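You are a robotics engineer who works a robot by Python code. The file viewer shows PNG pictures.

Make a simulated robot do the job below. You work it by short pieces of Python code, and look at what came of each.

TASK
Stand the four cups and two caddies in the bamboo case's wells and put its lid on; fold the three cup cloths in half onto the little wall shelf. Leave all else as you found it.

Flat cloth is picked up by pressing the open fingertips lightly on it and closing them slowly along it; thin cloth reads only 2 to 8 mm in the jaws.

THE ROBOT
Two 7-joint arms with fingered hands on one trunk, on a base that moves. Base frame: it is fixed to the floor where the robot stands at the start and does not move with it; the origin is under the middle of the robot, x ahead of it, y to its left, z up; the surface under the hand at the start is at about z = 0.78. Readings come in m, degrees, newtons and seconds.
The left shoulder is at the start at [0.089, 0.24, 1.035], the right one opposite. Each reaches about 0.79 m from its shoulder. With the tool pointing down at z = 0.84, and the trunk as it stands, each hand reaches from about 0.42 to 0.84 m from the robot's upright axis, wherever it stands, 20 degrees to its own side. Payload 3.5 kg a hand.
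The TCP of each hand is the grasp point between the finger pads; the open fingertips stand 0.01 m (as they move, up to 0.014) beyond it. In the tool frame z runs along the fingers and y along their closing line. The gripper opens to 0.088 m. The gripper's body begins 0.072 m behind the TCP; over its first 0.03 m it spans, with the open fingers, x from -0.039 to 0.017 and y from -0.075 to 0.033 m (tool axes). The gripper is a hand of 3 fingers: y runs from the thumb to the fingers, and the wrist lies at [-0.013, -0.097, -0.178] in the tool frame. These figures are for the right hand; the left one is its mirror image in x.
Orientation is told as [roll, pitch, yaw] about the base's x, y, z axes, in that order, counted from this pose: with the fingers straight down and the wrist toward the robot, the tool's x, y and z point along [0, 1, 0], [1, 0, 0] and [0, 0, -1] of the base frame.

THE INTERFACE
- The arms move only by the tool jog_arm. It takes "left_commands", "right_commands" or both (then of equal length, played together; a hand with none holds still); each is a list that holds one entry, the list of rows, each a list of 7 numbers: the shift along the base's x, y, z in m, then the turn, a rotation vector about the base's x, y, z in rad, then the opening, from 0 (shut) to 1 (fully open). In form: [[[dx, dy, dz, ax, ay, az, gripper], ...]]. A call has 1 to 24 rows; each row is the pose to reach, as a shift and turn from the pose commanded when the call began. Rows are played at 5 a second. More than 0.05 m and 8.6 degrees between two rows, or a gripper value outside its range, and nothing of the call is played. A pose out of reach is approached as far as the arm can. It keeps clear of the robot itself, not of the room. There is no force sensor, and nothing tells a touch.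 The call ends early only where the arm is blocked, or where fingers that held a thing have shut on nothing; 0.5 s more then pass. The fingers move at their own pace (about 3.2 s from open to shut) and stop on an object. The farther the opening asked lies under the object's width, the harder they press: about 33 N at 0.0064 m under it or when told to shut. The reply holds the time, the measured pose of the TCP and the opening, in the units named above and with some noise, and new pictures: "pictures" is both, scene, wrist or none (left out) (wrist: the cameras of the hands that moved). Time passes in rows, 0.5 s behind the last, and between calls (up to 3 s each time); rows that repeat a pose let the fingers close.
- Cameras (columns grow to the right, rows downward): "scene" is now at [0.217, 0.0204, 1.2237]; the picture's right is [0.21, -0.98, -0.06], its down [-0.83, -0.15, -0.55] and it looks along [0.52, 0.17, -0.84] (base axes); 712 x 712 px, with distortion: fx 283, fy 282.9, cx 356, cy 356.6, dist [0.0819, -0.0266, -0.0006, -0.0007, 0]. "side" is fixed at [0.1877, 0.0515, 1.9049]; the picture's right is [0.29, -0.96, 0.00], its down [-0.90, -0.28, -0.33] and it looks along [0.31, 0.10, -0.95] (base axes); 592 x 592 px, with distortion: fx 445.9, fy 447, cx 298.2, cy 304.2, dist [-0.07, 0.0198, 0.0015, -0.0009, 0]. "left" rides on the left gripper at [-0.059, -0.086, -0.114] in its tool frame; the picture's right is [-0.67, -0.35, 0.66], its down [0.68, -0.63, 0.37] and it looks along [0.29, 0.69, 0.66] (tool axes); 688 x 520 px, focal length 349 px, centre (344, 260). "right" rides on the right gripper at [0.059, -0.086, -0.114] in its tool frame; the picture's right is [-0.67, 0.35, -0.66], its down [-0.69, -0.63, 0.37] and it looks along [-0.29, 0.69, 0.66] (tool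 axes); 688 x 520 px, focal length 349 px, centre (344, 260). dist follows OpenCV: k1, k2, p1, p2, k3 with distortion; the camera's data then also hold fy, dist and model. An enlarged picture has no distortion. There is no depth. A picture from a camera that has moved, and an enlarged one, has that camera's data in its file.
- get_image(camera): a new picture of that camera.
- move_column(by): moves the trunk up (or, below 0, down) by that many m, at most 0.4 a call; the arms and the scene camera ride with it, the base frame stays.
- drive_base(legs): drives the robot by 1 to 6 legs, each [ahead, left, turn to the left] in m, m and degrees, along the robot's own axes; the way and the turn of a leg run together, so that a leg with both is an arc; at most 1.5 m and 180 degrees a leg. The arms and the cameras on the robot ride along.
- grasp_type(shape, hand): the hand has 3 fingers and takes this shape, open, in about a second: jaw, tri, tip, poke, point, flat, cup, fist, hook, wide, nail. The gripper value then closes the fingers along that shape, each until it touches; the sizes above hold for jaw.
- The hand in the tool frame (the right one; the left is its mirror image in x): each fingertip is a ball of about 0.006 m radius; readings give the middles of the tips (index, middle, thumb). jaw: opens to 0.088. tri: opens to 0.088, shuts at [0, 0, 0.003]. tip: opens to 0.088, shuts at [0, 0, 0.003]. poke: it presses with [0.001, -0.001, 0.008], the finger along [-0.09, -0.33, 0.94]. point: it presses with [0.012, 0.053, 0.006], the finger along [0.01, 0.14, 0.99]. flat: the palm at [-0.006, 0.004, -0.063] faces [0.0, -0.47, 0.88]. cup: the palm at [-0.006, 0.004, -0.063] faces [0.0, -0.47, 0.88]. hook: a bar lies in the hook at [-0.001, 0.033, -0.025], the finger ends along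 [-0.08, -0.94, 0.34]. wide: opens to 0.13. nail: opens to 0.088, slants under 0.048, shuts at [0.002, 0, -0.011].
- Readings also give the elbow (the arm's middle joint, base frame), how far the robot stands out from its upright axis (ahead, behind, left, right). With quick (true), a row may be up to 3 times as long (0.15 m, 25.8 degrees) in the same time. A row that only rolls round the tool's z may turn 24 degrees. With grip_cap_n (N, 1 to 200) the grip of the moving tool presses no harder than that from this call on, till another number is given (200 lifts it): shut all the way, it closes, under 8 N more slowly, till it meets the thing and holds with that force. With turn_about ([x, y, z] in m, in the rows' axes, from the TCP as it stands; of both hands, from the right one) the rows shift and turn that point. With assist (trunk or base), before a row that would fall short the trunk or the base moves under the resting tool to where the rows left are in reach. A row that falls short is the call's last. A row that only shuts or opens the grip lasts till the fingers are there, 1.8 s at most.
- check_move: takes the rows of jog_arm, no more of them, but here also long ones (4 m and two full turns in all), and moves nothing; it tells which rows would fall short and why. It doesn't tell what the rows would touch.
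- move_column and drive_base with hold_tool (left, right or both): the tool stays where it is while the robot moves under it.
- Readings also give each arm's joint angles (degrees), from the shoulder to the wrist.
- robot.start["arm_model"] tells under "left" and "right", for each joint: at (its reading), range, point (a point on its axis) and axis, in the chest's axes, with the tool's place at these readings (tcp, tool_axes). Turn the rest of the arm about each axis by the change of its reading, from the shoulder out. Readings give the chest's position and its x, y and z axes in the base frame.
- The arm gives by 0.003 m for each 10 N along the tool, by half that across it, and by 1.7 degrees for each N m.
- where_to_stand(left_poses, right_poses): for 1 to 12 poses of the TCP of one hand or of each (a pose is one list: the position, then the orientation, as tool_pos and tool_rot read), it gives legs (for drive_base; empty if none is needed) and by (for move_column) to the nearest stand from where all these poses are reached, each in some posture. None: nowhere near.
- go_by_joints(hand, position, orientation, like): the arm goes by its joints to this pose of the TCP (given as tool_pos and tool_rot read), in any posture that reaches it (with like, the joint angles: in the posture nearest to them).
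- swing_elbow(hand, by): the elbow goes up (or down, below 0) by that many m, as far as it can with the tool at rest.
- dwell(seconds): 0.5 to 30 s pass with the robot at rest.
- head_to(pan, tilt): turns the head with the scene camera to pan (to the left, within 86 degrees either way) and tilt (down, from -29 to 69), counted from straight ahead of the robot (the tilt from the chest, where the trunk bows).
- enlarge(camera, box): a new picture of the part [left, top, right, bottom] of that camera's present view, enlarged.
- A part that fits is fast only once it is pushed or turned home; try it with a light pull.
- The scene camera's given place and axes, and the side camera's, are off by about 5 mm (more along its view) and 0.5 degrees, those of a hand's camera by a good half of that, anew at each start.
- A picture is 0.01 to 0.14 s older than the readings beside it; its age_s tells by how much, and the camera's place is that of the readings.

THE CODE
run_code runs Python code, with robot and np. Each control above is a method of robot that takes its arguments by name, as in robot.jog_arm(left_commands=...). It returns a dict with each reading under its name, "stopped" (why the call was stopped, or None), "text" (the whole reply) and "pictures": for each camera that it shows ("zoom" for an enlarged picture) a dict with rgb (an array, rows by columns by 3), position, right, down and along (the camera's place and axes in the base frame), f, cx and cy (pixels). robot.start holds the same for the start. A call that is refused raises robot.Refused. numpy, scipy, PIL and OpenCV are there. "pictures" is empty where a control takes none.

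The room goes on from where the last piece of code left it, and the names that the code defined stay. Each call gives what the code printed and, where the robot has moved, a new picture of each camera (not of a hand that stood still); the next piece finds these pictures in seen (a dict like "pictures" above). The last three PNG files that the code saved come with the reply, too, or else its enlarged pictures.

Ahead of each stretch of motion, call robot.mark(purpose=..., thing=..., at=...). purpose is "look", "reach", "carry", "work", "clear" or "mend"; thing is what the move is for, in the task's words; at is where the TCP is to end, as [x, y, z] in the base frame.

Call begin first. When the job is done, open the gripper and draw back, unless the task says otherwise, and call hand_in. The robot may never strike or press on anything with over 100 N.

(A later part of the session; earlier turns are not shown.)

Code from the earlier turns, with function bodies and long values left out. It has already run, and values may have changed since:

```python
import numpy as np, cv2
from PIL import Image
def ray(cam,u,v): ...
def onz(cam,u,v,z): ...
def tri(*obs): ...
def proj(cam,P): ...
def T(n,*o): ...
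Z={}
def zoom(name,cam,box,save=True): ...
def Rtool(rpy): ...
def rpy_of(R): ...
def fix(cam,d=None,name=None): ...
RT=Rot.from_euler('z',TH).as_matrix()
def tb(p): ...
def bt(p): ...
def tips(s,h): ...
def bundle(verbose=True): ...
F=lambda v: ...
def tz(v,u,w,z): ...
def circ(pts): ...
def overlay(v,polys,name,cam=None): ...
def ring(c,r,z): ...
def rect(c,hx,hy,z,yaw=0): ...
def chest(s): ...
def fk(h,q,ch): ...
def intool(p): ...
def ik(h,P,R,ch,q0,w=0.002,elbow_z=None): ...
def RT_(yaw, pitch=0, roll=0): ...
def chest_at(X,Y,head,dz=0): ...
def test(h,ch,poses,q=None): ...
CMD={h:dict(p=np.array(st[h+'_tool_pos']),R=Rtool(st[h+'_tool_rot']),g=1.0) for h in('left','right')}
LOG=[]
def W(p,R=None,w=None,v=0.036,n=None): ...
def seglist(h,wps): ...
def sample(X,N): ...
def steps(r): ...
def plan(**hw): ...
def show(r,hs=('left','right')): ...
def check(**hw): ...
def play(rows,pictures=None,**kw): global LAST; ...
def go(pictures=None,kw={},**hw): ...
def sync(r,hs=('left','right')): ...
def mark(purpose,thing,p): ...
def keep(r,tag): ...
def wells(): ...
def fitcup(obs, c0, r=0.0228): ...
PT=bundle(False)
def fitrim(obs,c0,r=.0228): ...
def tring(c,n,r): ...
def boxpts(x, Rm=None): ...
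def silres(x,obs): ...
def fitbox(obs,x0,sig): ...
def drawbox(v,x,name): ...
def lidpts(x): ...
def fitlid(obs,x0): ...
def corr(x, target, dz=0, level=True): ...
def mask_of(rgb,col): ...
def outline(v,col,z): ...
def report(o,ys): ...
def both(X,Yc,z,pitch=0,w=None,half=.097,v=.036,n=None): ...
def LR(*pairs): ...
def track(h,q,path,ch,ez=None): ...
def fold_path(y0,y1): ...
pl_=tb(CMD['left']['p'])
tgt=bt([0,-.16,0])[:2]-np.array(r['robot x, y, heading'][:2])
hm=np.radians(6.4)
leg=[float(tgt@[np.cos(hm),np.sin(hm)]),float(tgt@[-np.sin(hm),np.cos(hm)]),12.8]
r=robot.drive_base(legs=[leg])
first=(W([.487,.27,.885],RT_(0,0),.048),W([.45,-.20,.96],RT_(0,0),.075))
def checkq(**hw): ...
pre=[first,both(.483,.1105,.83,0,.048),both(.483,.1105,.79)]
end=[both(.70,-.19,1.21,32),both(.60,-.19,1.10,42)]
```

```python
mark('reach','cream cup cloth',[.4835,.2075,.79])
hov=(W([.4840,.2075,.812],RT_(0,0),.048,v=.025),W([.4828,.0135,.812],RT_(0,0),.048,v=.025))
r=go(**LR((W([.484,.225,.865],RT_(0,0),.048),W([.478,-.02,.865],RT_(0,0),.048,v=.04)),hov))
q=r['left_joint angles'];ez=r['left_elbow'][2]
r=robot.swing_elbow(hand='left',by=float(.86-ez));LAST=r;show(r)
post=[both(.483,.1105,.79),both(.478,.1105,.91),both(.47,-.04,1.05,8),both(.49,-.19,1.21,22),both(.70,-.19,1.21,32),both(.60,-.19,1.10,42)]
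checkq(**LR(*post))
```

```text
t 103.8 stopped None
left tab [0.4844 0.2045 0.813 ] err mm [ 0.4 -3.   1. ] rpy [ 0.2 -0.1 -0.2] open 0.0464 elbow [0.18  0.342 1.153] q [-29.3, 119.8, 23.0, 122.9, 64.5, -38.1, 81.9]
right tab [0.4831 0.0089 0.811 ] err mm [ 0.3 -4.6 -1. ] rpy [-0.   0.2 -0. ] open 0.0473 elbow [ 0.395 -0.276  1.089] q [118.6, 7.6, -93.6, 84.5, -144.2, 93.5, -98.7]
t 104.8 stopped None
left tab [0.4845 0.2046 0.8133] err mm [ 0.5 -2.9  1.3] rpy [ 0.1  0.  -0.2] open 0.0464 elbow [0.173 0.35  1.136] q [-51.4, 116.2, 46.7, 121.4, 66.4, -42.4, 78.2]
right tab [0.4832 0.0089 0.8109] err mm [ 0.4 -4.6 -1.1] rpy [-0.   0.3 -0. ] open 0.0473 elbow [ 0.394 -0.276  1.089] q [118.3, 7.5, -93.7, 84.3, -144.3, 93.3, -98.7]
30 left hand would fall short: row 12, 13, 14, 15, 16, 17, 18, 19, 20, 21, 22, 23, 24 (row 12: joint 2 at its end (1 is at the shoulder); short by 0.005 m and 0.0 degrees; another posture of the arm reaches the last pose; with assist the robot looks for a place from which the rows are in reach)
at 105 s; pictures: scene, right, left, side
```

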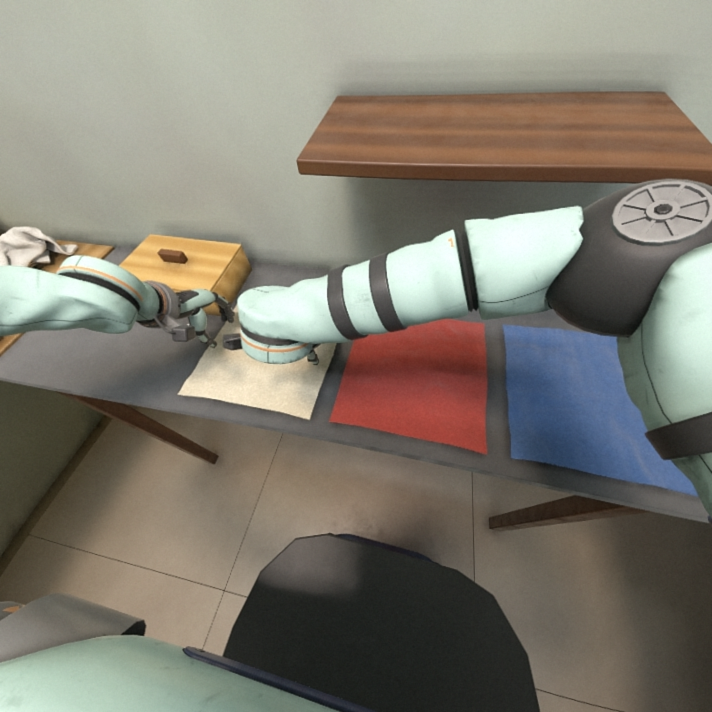

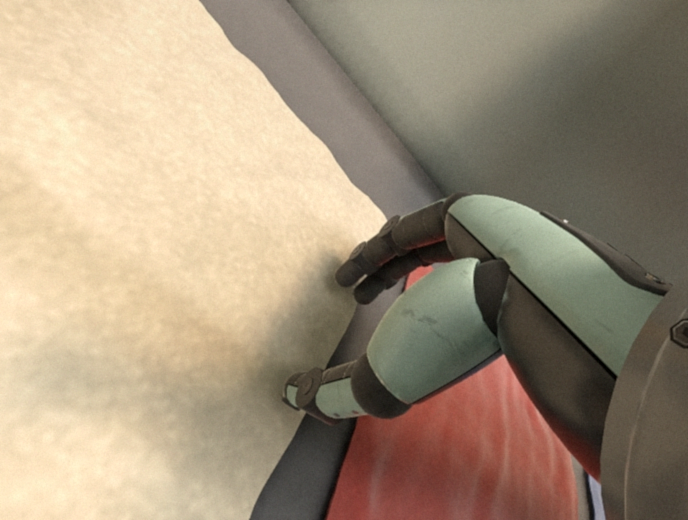

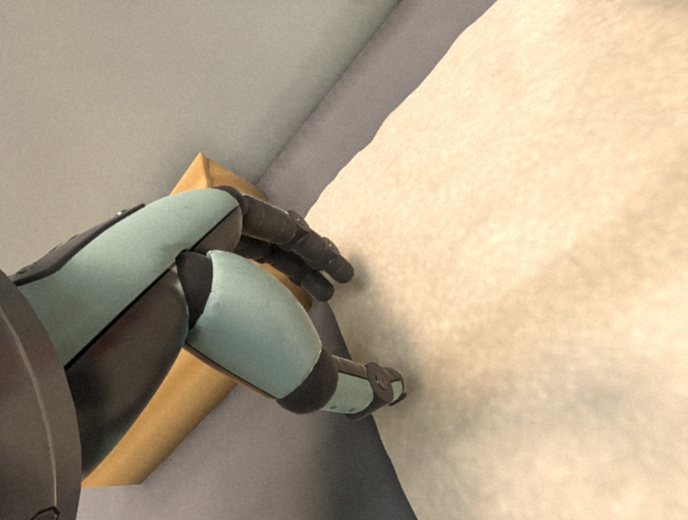

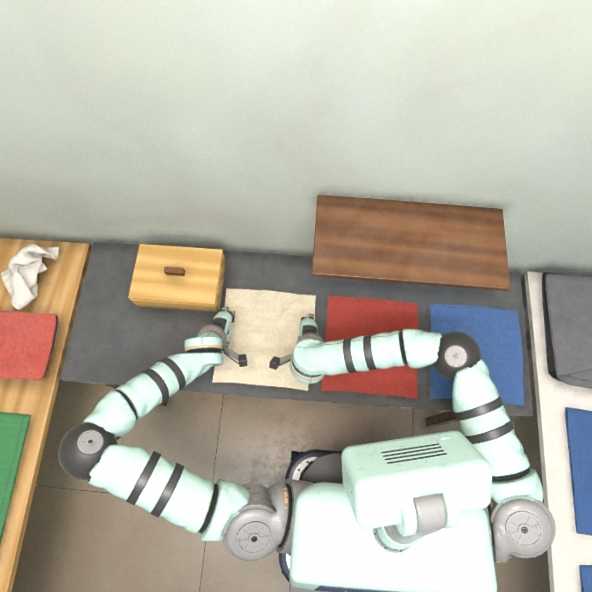

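```python
print(LAST['robot x, y, heading'],LAST['chest position'])
ch=chest(LAST);q0=np.array(LAST['left_joint angles'])
p0=fk('left',q0,ch)[0];bias=np.array(LAST['left_tool_pos'])-p0;print('model bias',bias)
for zt in(.815,.85):
  for ez in(.88,.93,.98):
    q1,e,an,pts=ik('left',bt([.484,.2075,zt])-bias,RT_(0,0),ch,[15,65,5,124,78,-88,60],elbow_z=ez)
    print(zt,ez,q1.round(0),tb(pts[3]).round(2))
    for s in(.25,.5,.75):
        p,R,pp,_=fk('left',q0+(q1-q0)*s,ch);print('    ',tb(p+bias).round(3),rpy_of(RT.T@R).round(0),tb(pp[3]).round(2))
```

```text
[0.0375, -0.1559, 12.7] [0.0911, -0.1415, 1.0438]
model bias [ 0.0027  0.0012 -0.003 ]
0.815 0.88 [  16.   60.   11.  126.   81. -100.   60.] [0.15 0.34 0.88]
     [0.476 0.28  0.847] [ 6. -4.  9.] [0.12 0.37 1.1 ]
     [0.461 0.306 0.846] [ 6. -4. 13.] [0.09 0.38 1.04]
     [0.463 0.28  0.825] [ 3. -2. 11.] [0.1  0.37 0.95]
0.815 0.93 [ 14.  70.   6. 125.  80. -89.  62.] [0.14 0.36 0.93]
     [0.478 0.266 0.841] [ 5. -4.  7.] [0.13 0.37 1.11]
     [0.467 0.289 0.841] [ 5. -4. 11.] [0.1  0.38 1.06]
     [0.468 0.268 0.826] [ 3. -2.  9.] [0.1  0.38 0.99]
0.815 0.98 [ 13.  80.   2. 125.  78. -78.  65.] [0.14 0.37 0.98]
     [0.48  0.254 0.835] [ 4. -3.  5.] [0.14 0.37 1.12]
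     [0.472 0.272 0.837] [ 4. -3.  8.] [0.11 0.38 1.08]
     [0.473 0.256 0.826] [ 2. -2.  7.] [0.11 0.38 1.03]
0.85 0.88 [  21.   59.   15.  126.   89. -110.   64.] [0.17 0.34 0.88]
     [0.478 0.278 0.857] [ 6. -5. 10.] [0.12 0.37 1.1 ]
     [0.462 0.303 0.863] [ 5. -4. 15.] [0.09 0.38 1.03]
     [0.463 0.277 0.851] [ 2. -1. 12.] [0.11 0.37 0.95]
0.85 0.93 [ 18.  70.  11. 126.  87. -98.  65.] [0.15 0.36 0.93]
     [0.48  0.265 0.85 ] [ 5. -4.  8.] [0.13 0.37 1.11]
     [0.469 0.286 0.859] [ 5. -4. 12.] [0.1  0.38 1.06]
     [0.47  0.265 0.852] [ 2. -2. 10.] [0.11 0.38 0.99]
0.85 0.98 [ 15.  80.   7. 126.  86. -86.  65.] [0.15 0.37 0.98]
     [0.482 0.252 0.844] [ 4. -3.  6.] [0.13 0.37 1.12]
     [0.475 0.269 0.854] [ 4. -3.  9.] [0.11 0.38 1.08]
     [0.475 0.253 0.852] [ 2. -2.  7.] [0.12 0.38 1.03]
at 105 s; pictures: none, as the robot has not moved
```

```python
mark('reach','cream cup cloth',[.484,.2075,.84])
r=robot.go_by_joints(hand='left',position=bt([.484,.2075,.84]).tolist(),orientation=rpy_of(RT_(0,0)).tolist(),like=[17,70,10,126,85,-96,64]);LAST=r
CMD['left']['p']=bt([.484,.2075,.84]);CMD['left']['R']=RT_(0,0);sync(r,('right',));show(r)
checkq(**LR(*post))
```

```text
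t 107.5 stopped None
left tab [0.4838 0.2076 0.8403] err mm [-0.2  0.1  0.3] rpy [-0.2  0.  -0.2] open 0.0464 elbow [0.149 0.362 0.936] q [16.1, 71.0, 9.6, 126.1, 84.9, -93.5, 63.8]
right tab [0.4833 0.0087 0.8111] err mm [0. 0. 0.] rpy [-0.   0.3 -0. ] open 0.0473 elbow [ 0.394 -0.276  1.089] q [118.4, 7.5, -93.7, 84.4, -144.3, 93.4, -98.7]
31 every row is in reach
at 108 s; pictures: scene, left, side
```

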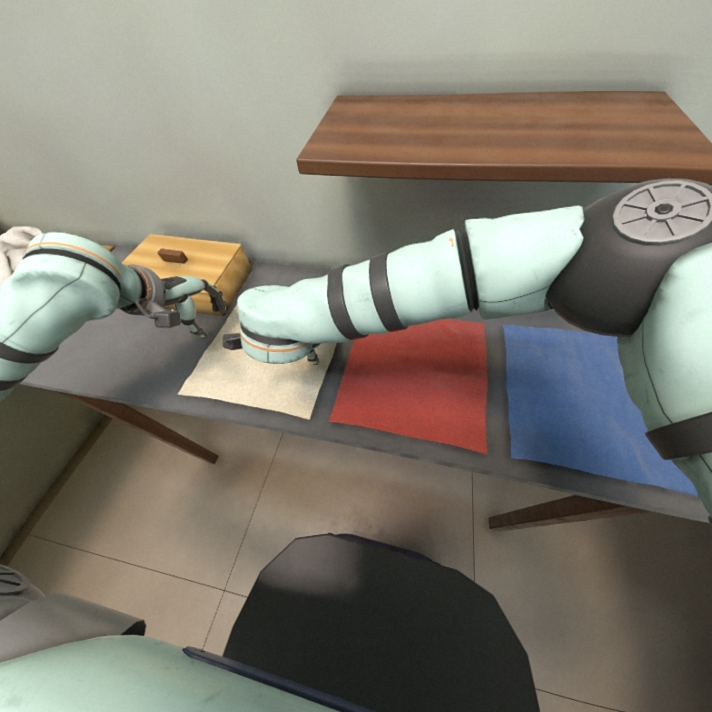

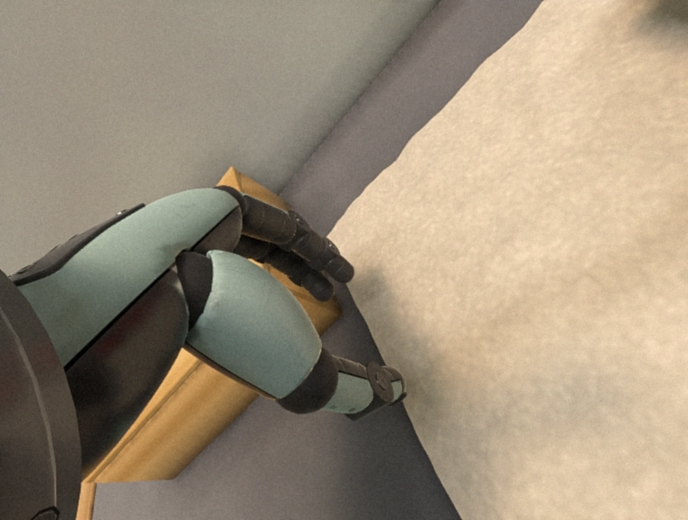

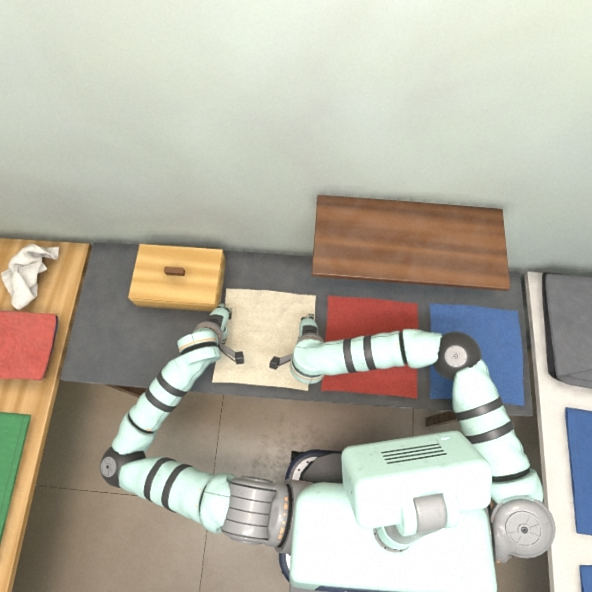

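```python
PL=np.array([.4842,.2050]);PR=np.array([.4830,.0160])
r=go(left=[W([*PL,.80],RT_(0,0),v=.015),W([*PL,.7895],n=3)],right=[W([*PR,.80],RT_(0,0),v=.015),W([*PR,.7895],n=3)],pictures='wrist',kw=dict(grip_cap_n=20));keep(r,'i1')
print(r['left_fingertips'],r['right_fingertips'])
zoom('i1l','left',[270,220,470,440]);zoom('i1r','right',[220,220,420,440]);
```

```text
t 109.2 stopped None
left tab [0.4844 0.2054 0.79  ] err mm [0.2 0.4 0.5] rpy [-0.2  0.  -0.2] open 0.0467 elbow [0.139 0.35  0.903] q [13.7, 64.8, 5.0, 124.5, 75.0, -88.7, 59.7]
right tab [0.483  0.0161 0.7899] err mm [-0.   0.1  0.4] rpy [ 0.1 -0.2 -0. ] open 0.0473 elbow [ 0.391 -0.266  1.074] q [116.5, 4.7, -95.3, 81.5, -145.7, 91.8, -97.3]
[[-0.0049, 0.0293, 0.0035], [0.0101, 0.0305, 0.0032], [0.0009, -0.0297, 0.0029]] [[0.0057, 0.0301, 0.0032], [-0.009, 0.0297, 0.0026], [-0.0003, -0.0311, 0.0027]]
at 109 s; pictures: scene, right, left, side, i1l.png, i1r.png
```

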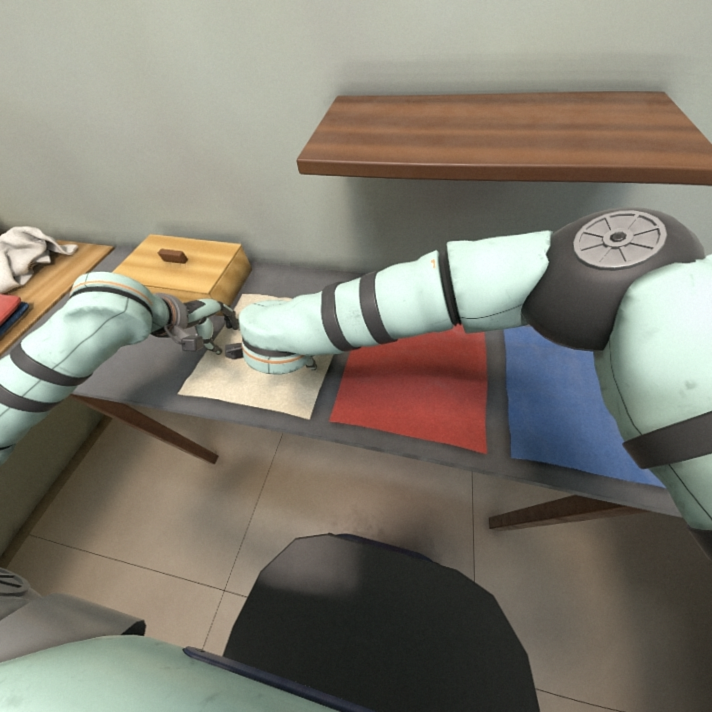

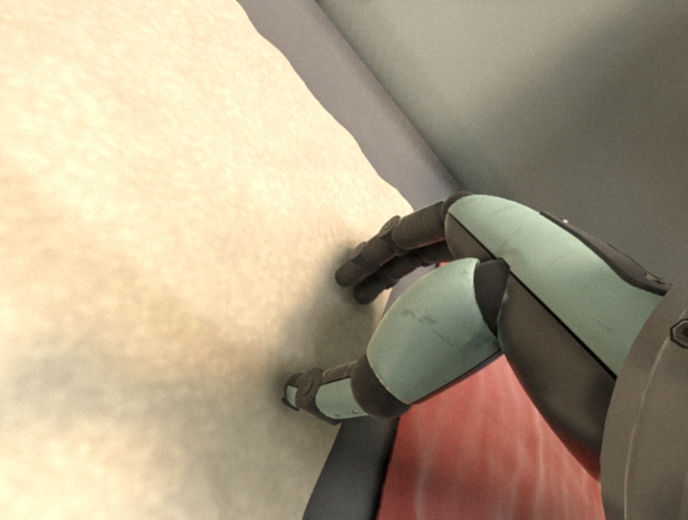

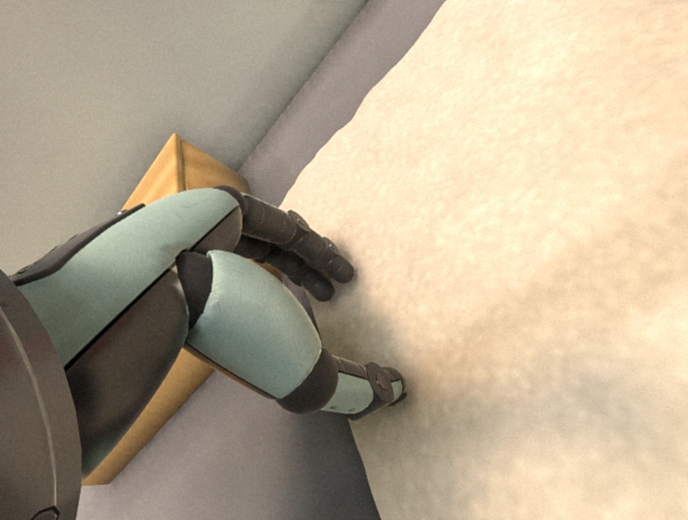

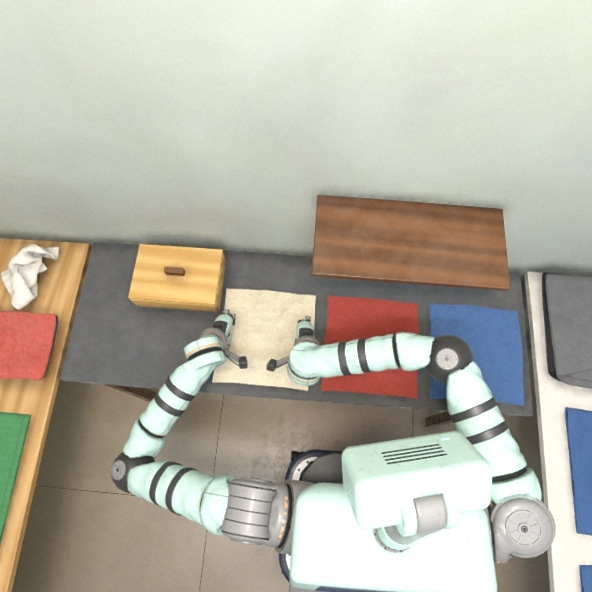

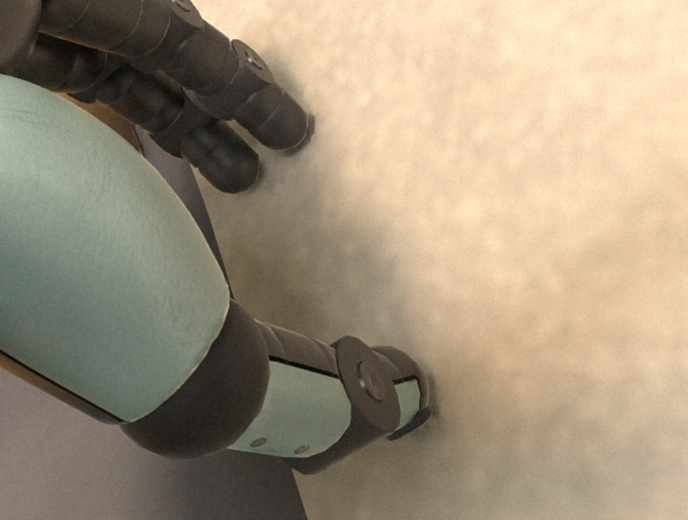

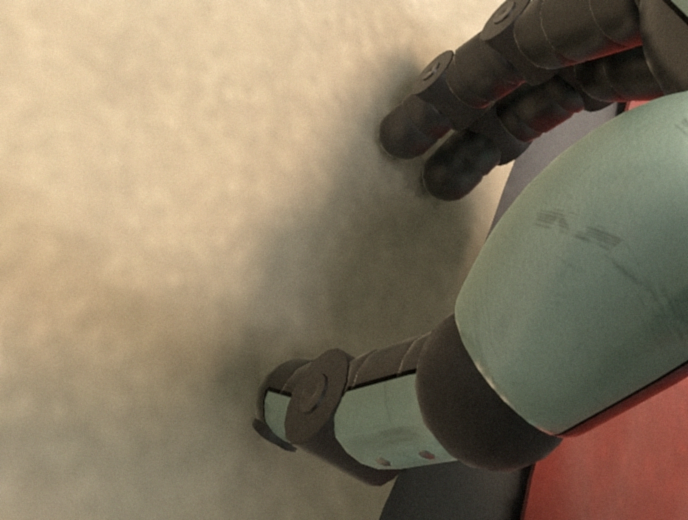

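```python
mark('work','cream cup cloth',[*PL,.788])
r=go(left=[W([*PL,.788],n=2),W(None,w=0,n=12),W(None,n=2)],right=[W([*PR,.788],n=2),W(None,w=0,n=12),W(None,n=2)],pictures='wrist');keep(r,'i2')
print(r['left_fingertips'],r['right_fingertips'])
zoom('i2s','side',[195,270,335,410]);
```

```text
t 115.8 stopped None
left tab [0.4837 0.2049 0.7896] err mm [-0.5 -0.1  1.6] rpy [-0.2  0.  -0.2] open 0.0 elbow [0.139 0.349 0.903] q [13.7, 64.7, 5.0, 124.5, 74.8, -88.6, 59.7]
right tab [0.4828 0.0164 0.7904] err mm [-0.2  0.4  2.4] rpy [ 0.1 -0.2  0.1] open 0.0103 elbow [ 0.391 -0.266  1.074] q [116.5, 4.7, -95.2, 81.3, -145.6, 91.7, -97.4]
[[-0.005, 0.0012, 0.0032], [0.0085, -0.0001, 0.0028], [0.0021, 0.0004, 0.0024]] [[0.004, 0.0077, 0.0023], [-0.0093, 0.0098, 0.0018], [0.0009, -0.004, 0.0003]]
at 116 s; pictures: scene, right, left, side, i2s.png
```

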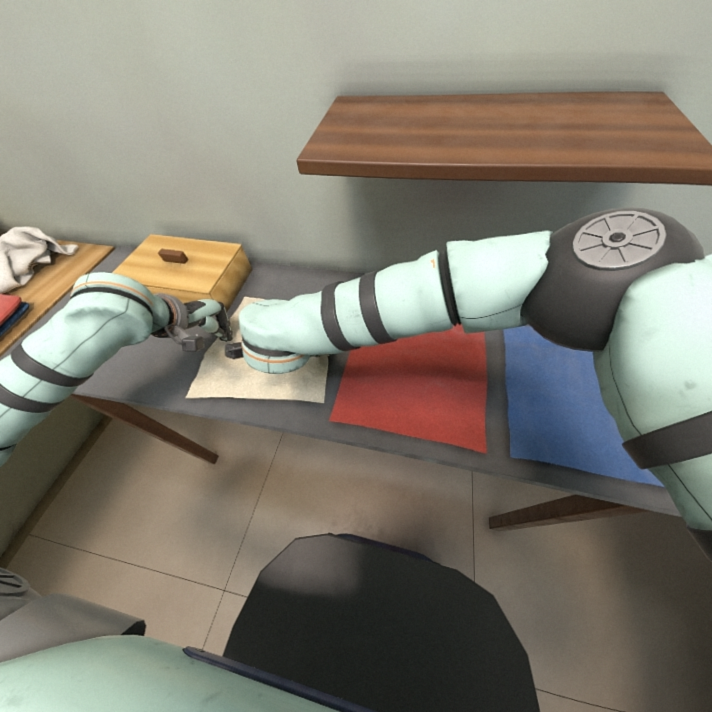

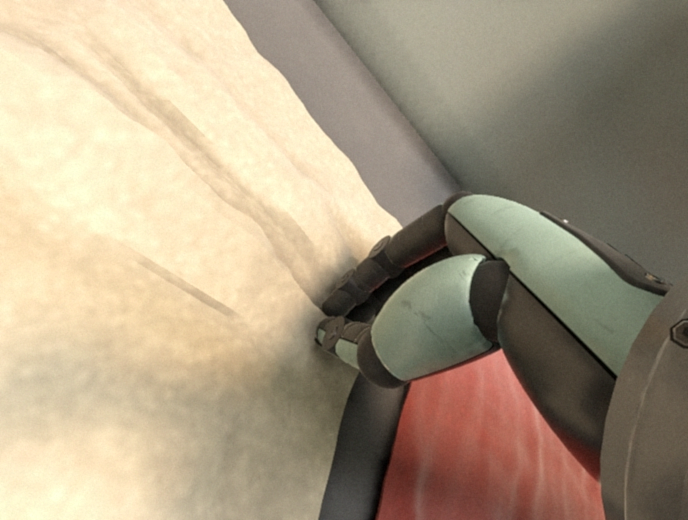

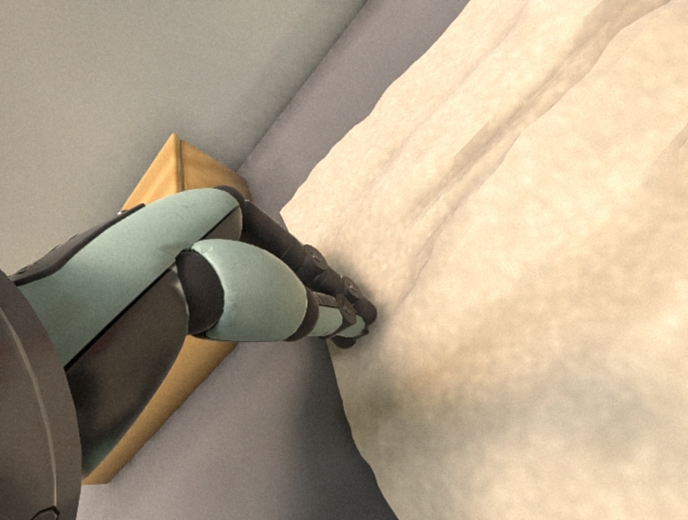

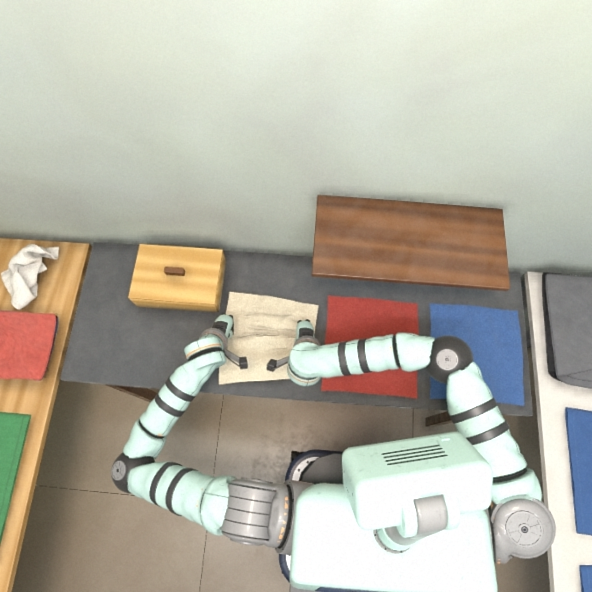

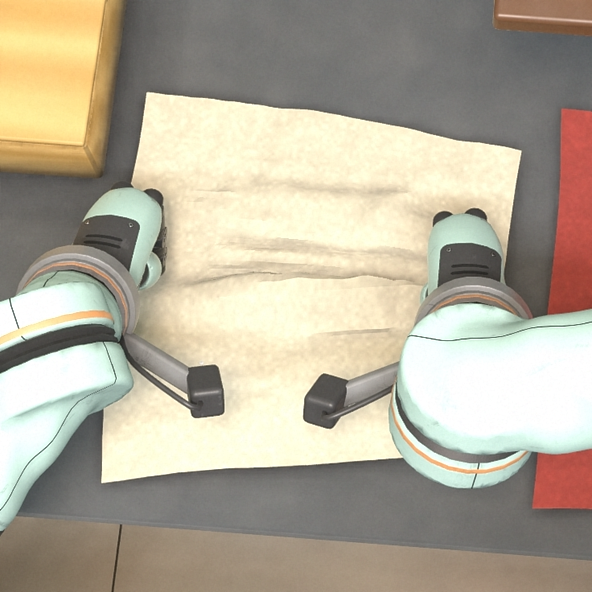

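```python
zoom('i2l','left',[270,220,470,440]);zoom('i2r','right',[220,220,420,440]);zoom('i2h','scene',[170,285,350,425])
print([tz('i2s',*q,.783) for q in[(146,92),(522,151),(101,483)]],tz('i2_scene',323,403,.783))
for l in LOG[-1:]: print(l['text'])
```

```text
Traceback (most recent call last):
  File "code66", line 3, in <module>
    print([tz('i2s',*q,.783) for q in[(146,92),(522,151),(101,483)]],tz('i2_scene',323,403,.783))
                                                                     ~~^^^^^^^^^^^^^^^^^^^^^^^^^
  File "code8", line 3, in tz
    def tz(v,u,w,z): return tb(onz(F(v),u,w,z))
                                   ~^^^
  File "code8", line 2, in <lambda>
    F=lambda v:fix(Z[v])
                   ~^^^
KeyError: 'i2_scene'
at 116 s; pictures: i2l.png, i2r.png, i2h.png
```

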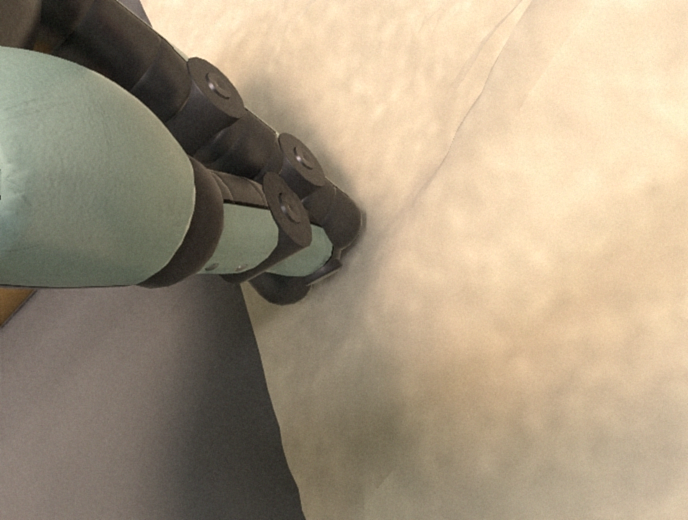

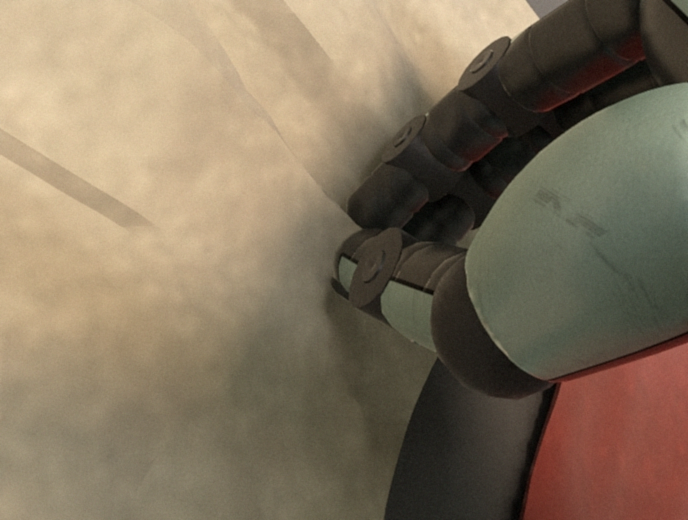

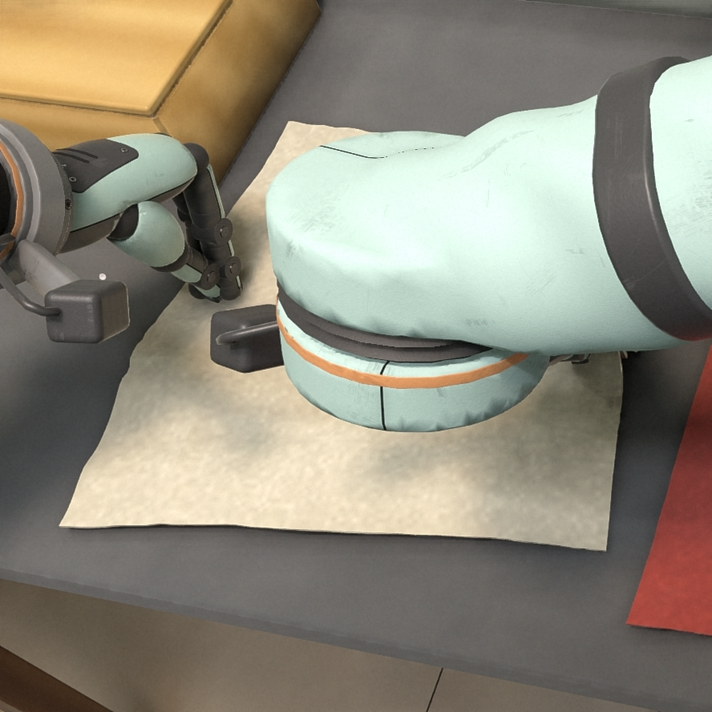

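```python
print('BL,BR,FL',[tz('i2s',*q,.783) for q in[(146,92),(522,151),(101,483)]],'FR',tz('i2h',606,550,.783),'FL',tz('i2h',59,526,.783))
print([tb(PT[k]) for k in('creamBL','creamBR','creamFL','creamFR')])
def enh(name,out,lo=None,hi=None):
    g=cv2.cvtColor(Z[name]['rgb'],cv2.COLOR_RGB2GRAY);g=cv2.GaussianBlur(g,(0,0),1.2);Image.fromarray(cv2.createCLAHE(4,(4,4)).apply(g)).save(out)
zoom('i2r2','right',[280,270,400,390]);zoom('i2s2','side',[225,300,325,370],save=False);enh('i2s2','e2.png');zoom('i2r3','right',[0,0,420,400],save=False);enh('i2r3','e3.png')
```

```text
BL,BR,FL [array([0.5995, 0.2219, 0.783 ]), array([ 0.5798, -0.0187,  0.783 ]), array([0.352, 0.216, 0.783])] FR [ 0.3882 -0.0217  0.783 ] FL [0.3528 0.2182 0.783 ]
[array([0.607 , 0.2307, 0.7837]), array([ 0.607 , -0.0098,  0.7836]), array([0.3565, 0.2325, 0.7859]), array([ 0.3555, -0.0071,  0.7847])]
at 116 s; pictures: i2r2.png, e2.png, e3.png
```

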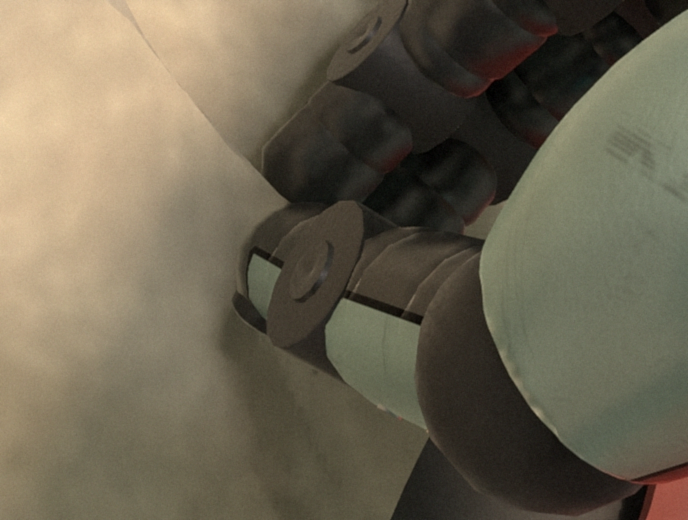

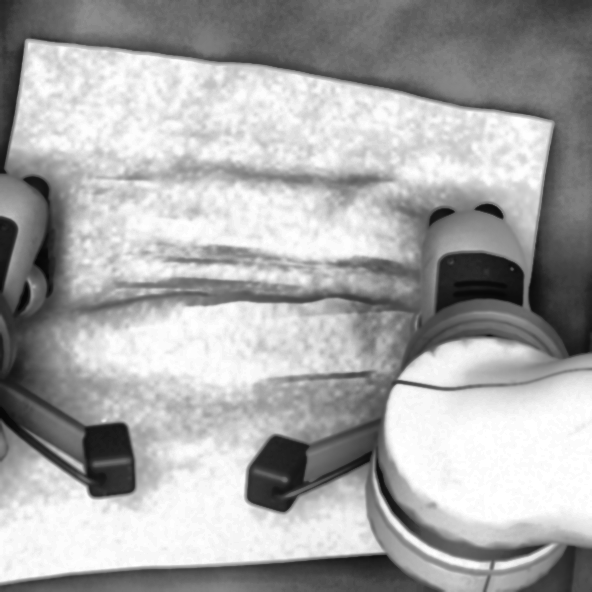

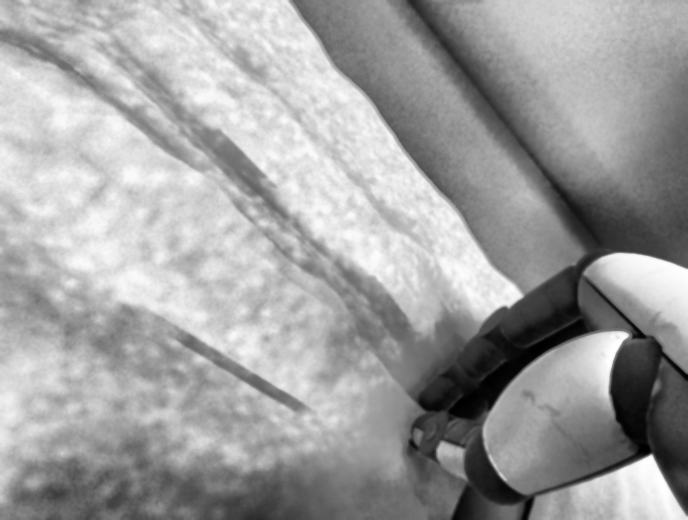

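```python
o=outline('i2s','cream',.783);report(o,[.205,.19,.17,.11])
PL=np.array([.4775,.1905])
mark('mend','cream cup cloth',[*PL,.7875])
r=go(left=[W([.483,.203,.798],n=2),W([*PL,.798],w=.048,n=6),W(None,n=2),W([*PL,.7875],n=4)])
print(r['left_fingertips'])
r=go(left=[W(None,w=.02,n=7)],pictures='wrist');keep(r,'i3');print(r['left_fingertips'])
zoom('i3s','side',[195,270,335,410]);zoom('i3l','left',[270,220,470,440]);
```

```text
y 0.205: 0.3550 0.5991 mid 0.4771 len 0.2441
  y 0.190: 0.3574 0.5987 mid 0.4781 len 0.2413
  y 0.170: 0.3626 0.5981 mid 0.4803 len 0.2355
  y 0.110: 0.3713 0.5958 mid 0.4836 len 0.2246
  sides 0.1957 0.0364
t 119.4 stopped None
left tab [0.4776 0.1907 0.7897] err mm [0.1 0.2 2.2] rpy [-0.1 -0.2 -0.2] open 0.0467 elbow [0.14  0.348 0.899] q [14.1, 64.0, 3.6, 127.2, 73.7, -90.6, 63.0]
[[-0.0052, 0.0303, 0.0041], [0.0088, 0.0293, 0.0026], [-0.0001, -0.0308, 0.0021]]
t 122.6 stopped None
left tab [0.4773 0.1906 0.7895] err mm [-0.2  0.1  2. ] rpy [-0.2 -0.1 -0.2] open 0.0175 elbow [0.14  0.348 0.9  ] q [14.1, 64.1, 3.5, 127.2, 73.7, -90.7, 63.1]
[[-0.0047, 0.013, 0.0034], [0.0086, 0.0147, 0.003], [-0.0002, -0.0131, 0.0015]]
at 123 s; pictures: scene, left, side, i3s.png, i3l.png
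```

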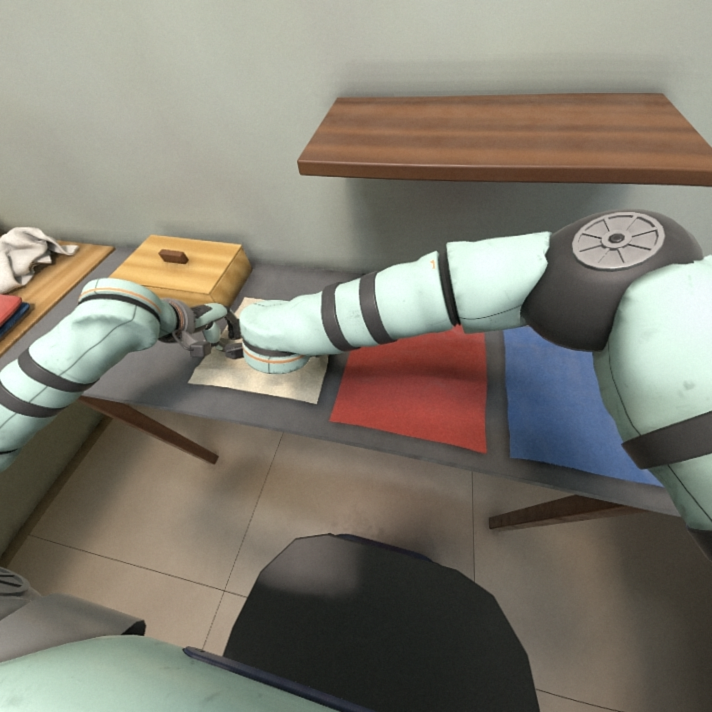

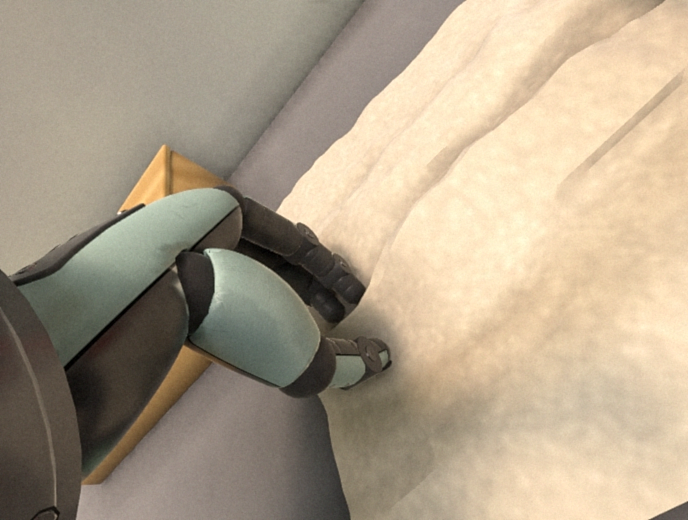

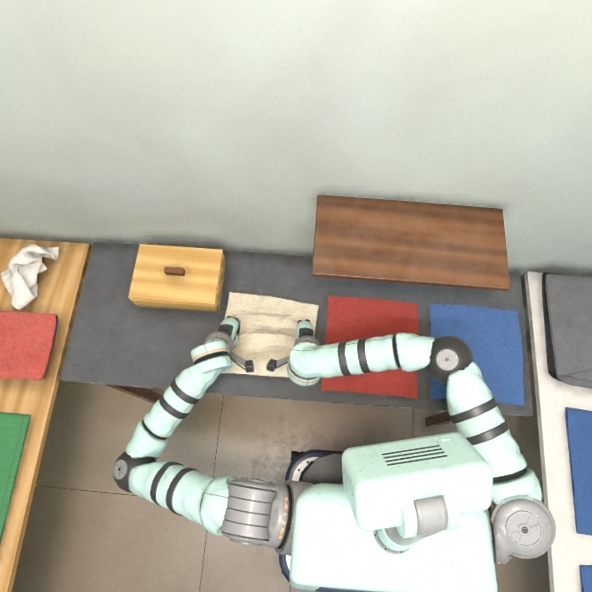

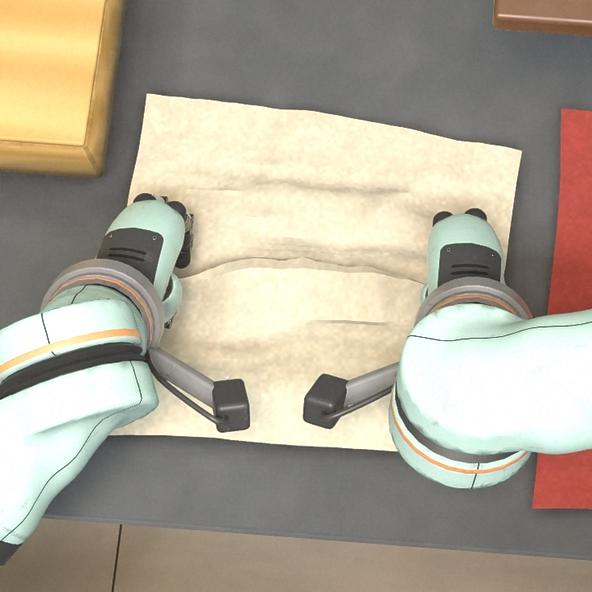

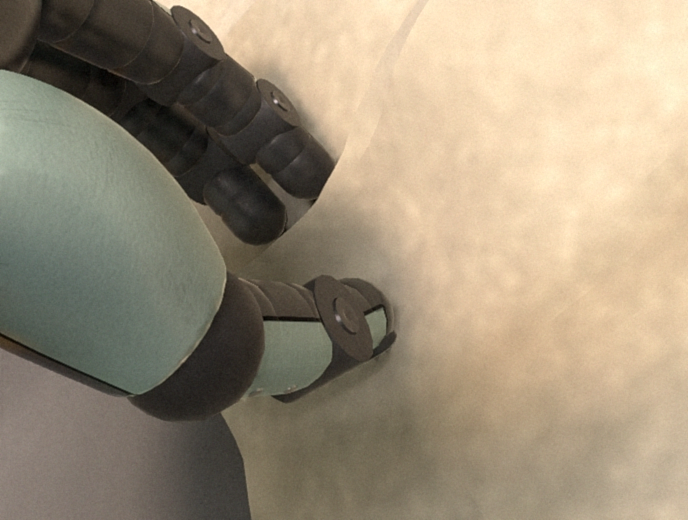

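```python
o=outline('i3s','cream',.783);report(o,[.205,.19,.17,.11])
r=go(left=[W(None,w=0,n=4)],pictures='wrist');keep(r,'i4');print(r['left_fingertips'],r['right_fingertips'],r['right_opening'])
zoom('i4s','side',[195,270,335,410]);zoom('i4l','left',[270,220,470,440]);zoom('i4h','scene',[170,285,350,425])
report(outline('i4s','cream',.783),[.205,.19,.17,.11]);report(outline('i4h','cream',.783),[.205,.19,.11,.016])
```

```text
y 0.205: 0.3819 0.5983 mid 0.4901 len 0.2165
  y 0.190: 0.3831 0.5977 mid 0.4904 len 0.2146
  y 0.170: 0.3841 0.5972 mid 0.4907 len 0.2130
  y 0.110: 0.3840 0.5956 mid 0.4898 len 0.2116
  sides 0.1801 0.0365
t 124.5 stopped None
left tab [0.4772 0.1903 0.7887] err mm [-0.3 -0.2  1.2] rpy [-0.2  0.  -0.2] open 0.0078 elbow [0.139 0.347 0.899] q [14.1, 64.0, 3.4, 127.2, 73.6, -90.6, 63.1]
[[-0.0009, 0.0063, 0.0021], [0.0087, 0.0078, 0.0018], [-0.0006, -0.0042, -0.0007]] [[0.004, 0.0077, 0.0023], [-0.0093, 0.0098, 0.0018], [0.0009, -0.004, 0.0003]] 0.0103
  y 0.205: 0.3830 0.5986 mid 0.4908 len 0.2156
  y 0.190: 0.3837 0.5983 mid 0.4910 len 0.2146
  y 0.170: 0.3853 0.5976 mid 0.4915 len 0.2122
  y 0.110: 0.3843 0.5957 mid 0.4900 len 0.2115
  sides 0.1804 0.0366
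  y 0.205: 0.3841 0.3932 mid 0.3886 len 0.0091
  y 0.190: 0.3847 0.4119 mid 0.3983 len 0.0272
  y 0.110: 0.3849 0.4260 mid 0.4055 len 0.0411
  y 0.016: 0.3855 0.4027 mid 0.3941 len 0.0172
code55:15: RuntimeWarning: Mean of empty slice.
  s=o[np.abs(o[:,0]-.483)<.02,1];m=s.mean();print('  sides',s[s>m].mean().round(4),s[s<m].mean().round(4))
numpy/_core/_methods.py:144: RuntimeWarning: invalid value encountered in scalar divide
  ret = ret.dtype.type(ret / rcount)
  sides nan nan
at 126 s; pictures: scene, left, side, i4s.png, i4l.png, i4h.png
```

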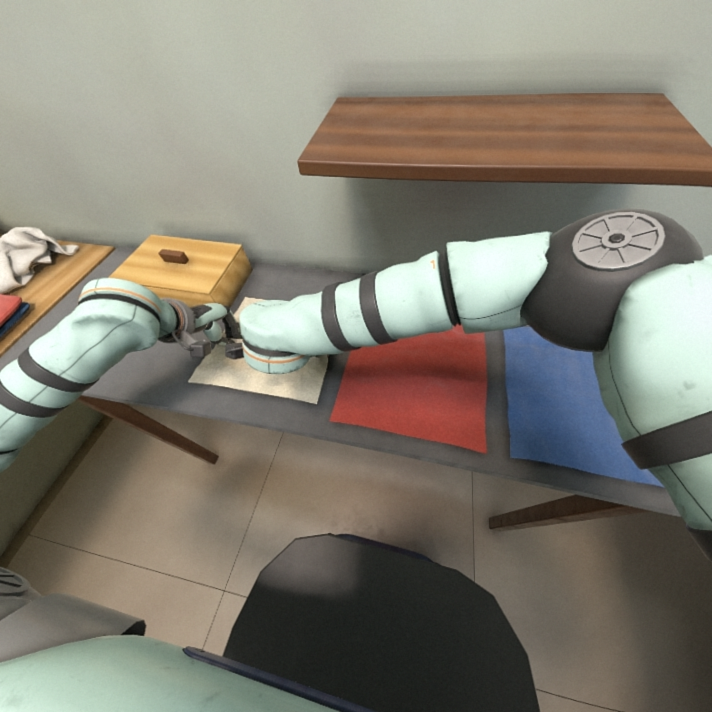

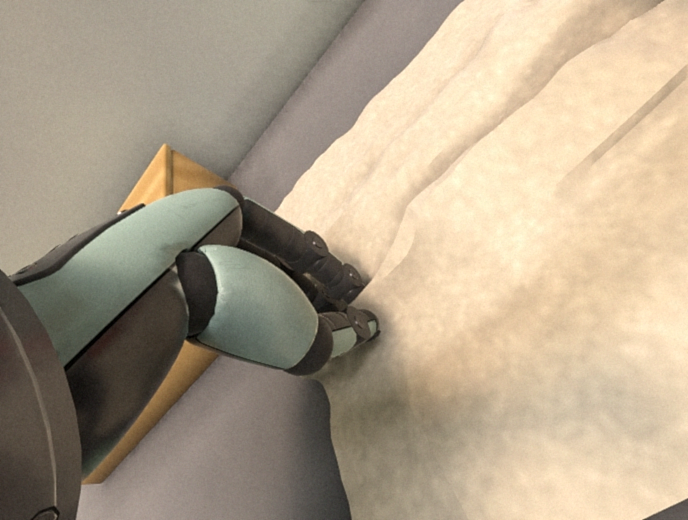

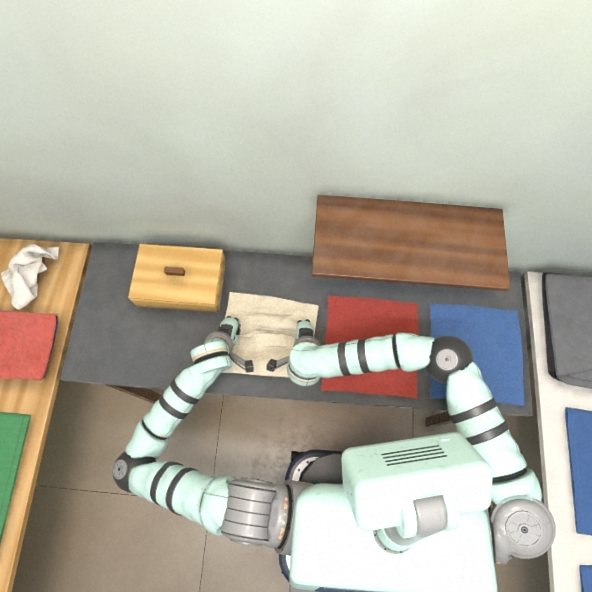

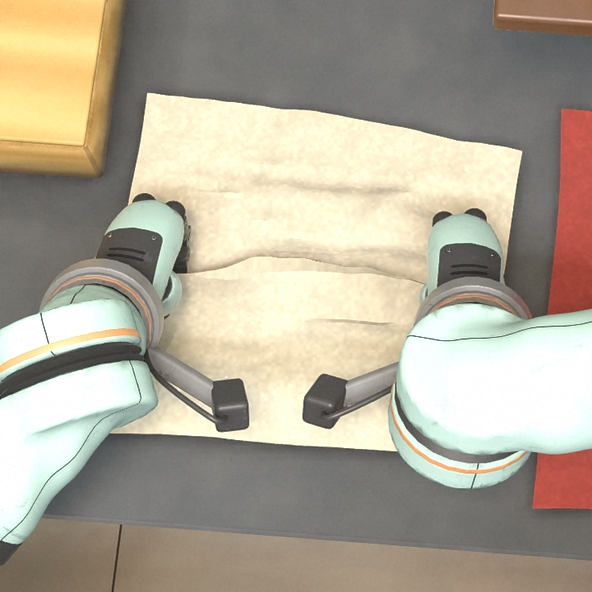

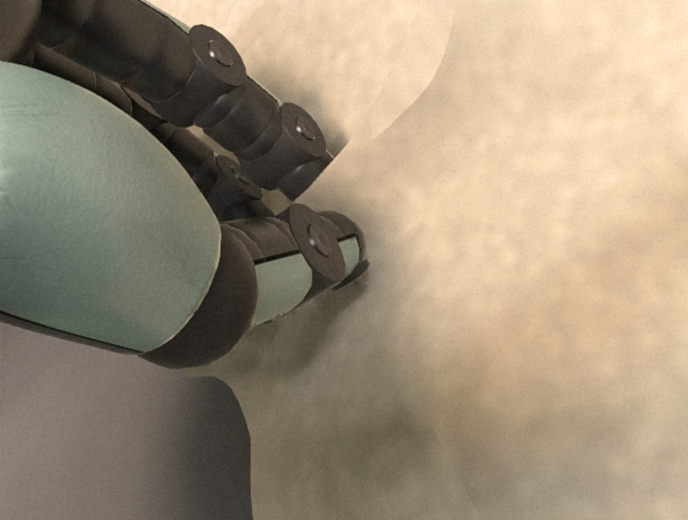

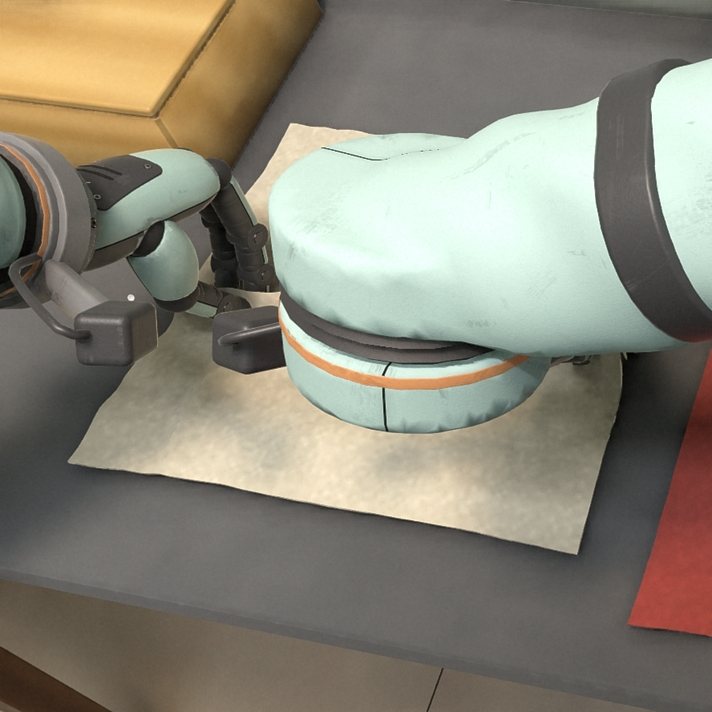

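```python
mark('work','cream cup cloth',[.482,.1905,.83])
r=go(left=[W([.481,.1905,.83],v=.008)],right=[W([.482,.016,.83],v=.008)],pictures='both');keep(r,'i5');print(r['left_fingertips'],r['right_fingertips'])
zoom('i5s','side',[195,270,335,410]);zoom('i5h','scene',[170,265,350,425]);
```

```text
t 127.4 stopped None
left tab [0.4808 0.1905 0.8301] err mm [-0.2  0.   0.1] rpy [-0.2  0.  -0.2] open 0.0022 elbow [0.153 0.359 0.931] q [17.4, 70.2, 6.0, 128.4, 82.2, -94.0, 67.3]
right tab [0.4819 0.0158 0.8299] err mm [-0.1 -0.2 -0.1] rpy [ 0.1 -0.2 -0. ] open 0.007 elbow [ 0.391 -0.272  1.098] q [120.3, 7.3, -91.9, 83.8, -143.6, 95.1, -100.5]
[[-0.0072, 0.005, 0.0029], [0.0101, 0.006, 0.0026], [-0.0027, -0.0038, 0.0009]] [[0.0059, 0.0079, 0.0016], [-0.0089, 0.0077, 0.0018], [0.0025, -0.0039, 0.0007]]
at 127 s; pictures: scene, right, left, side, i5s.png, i5h.png
```

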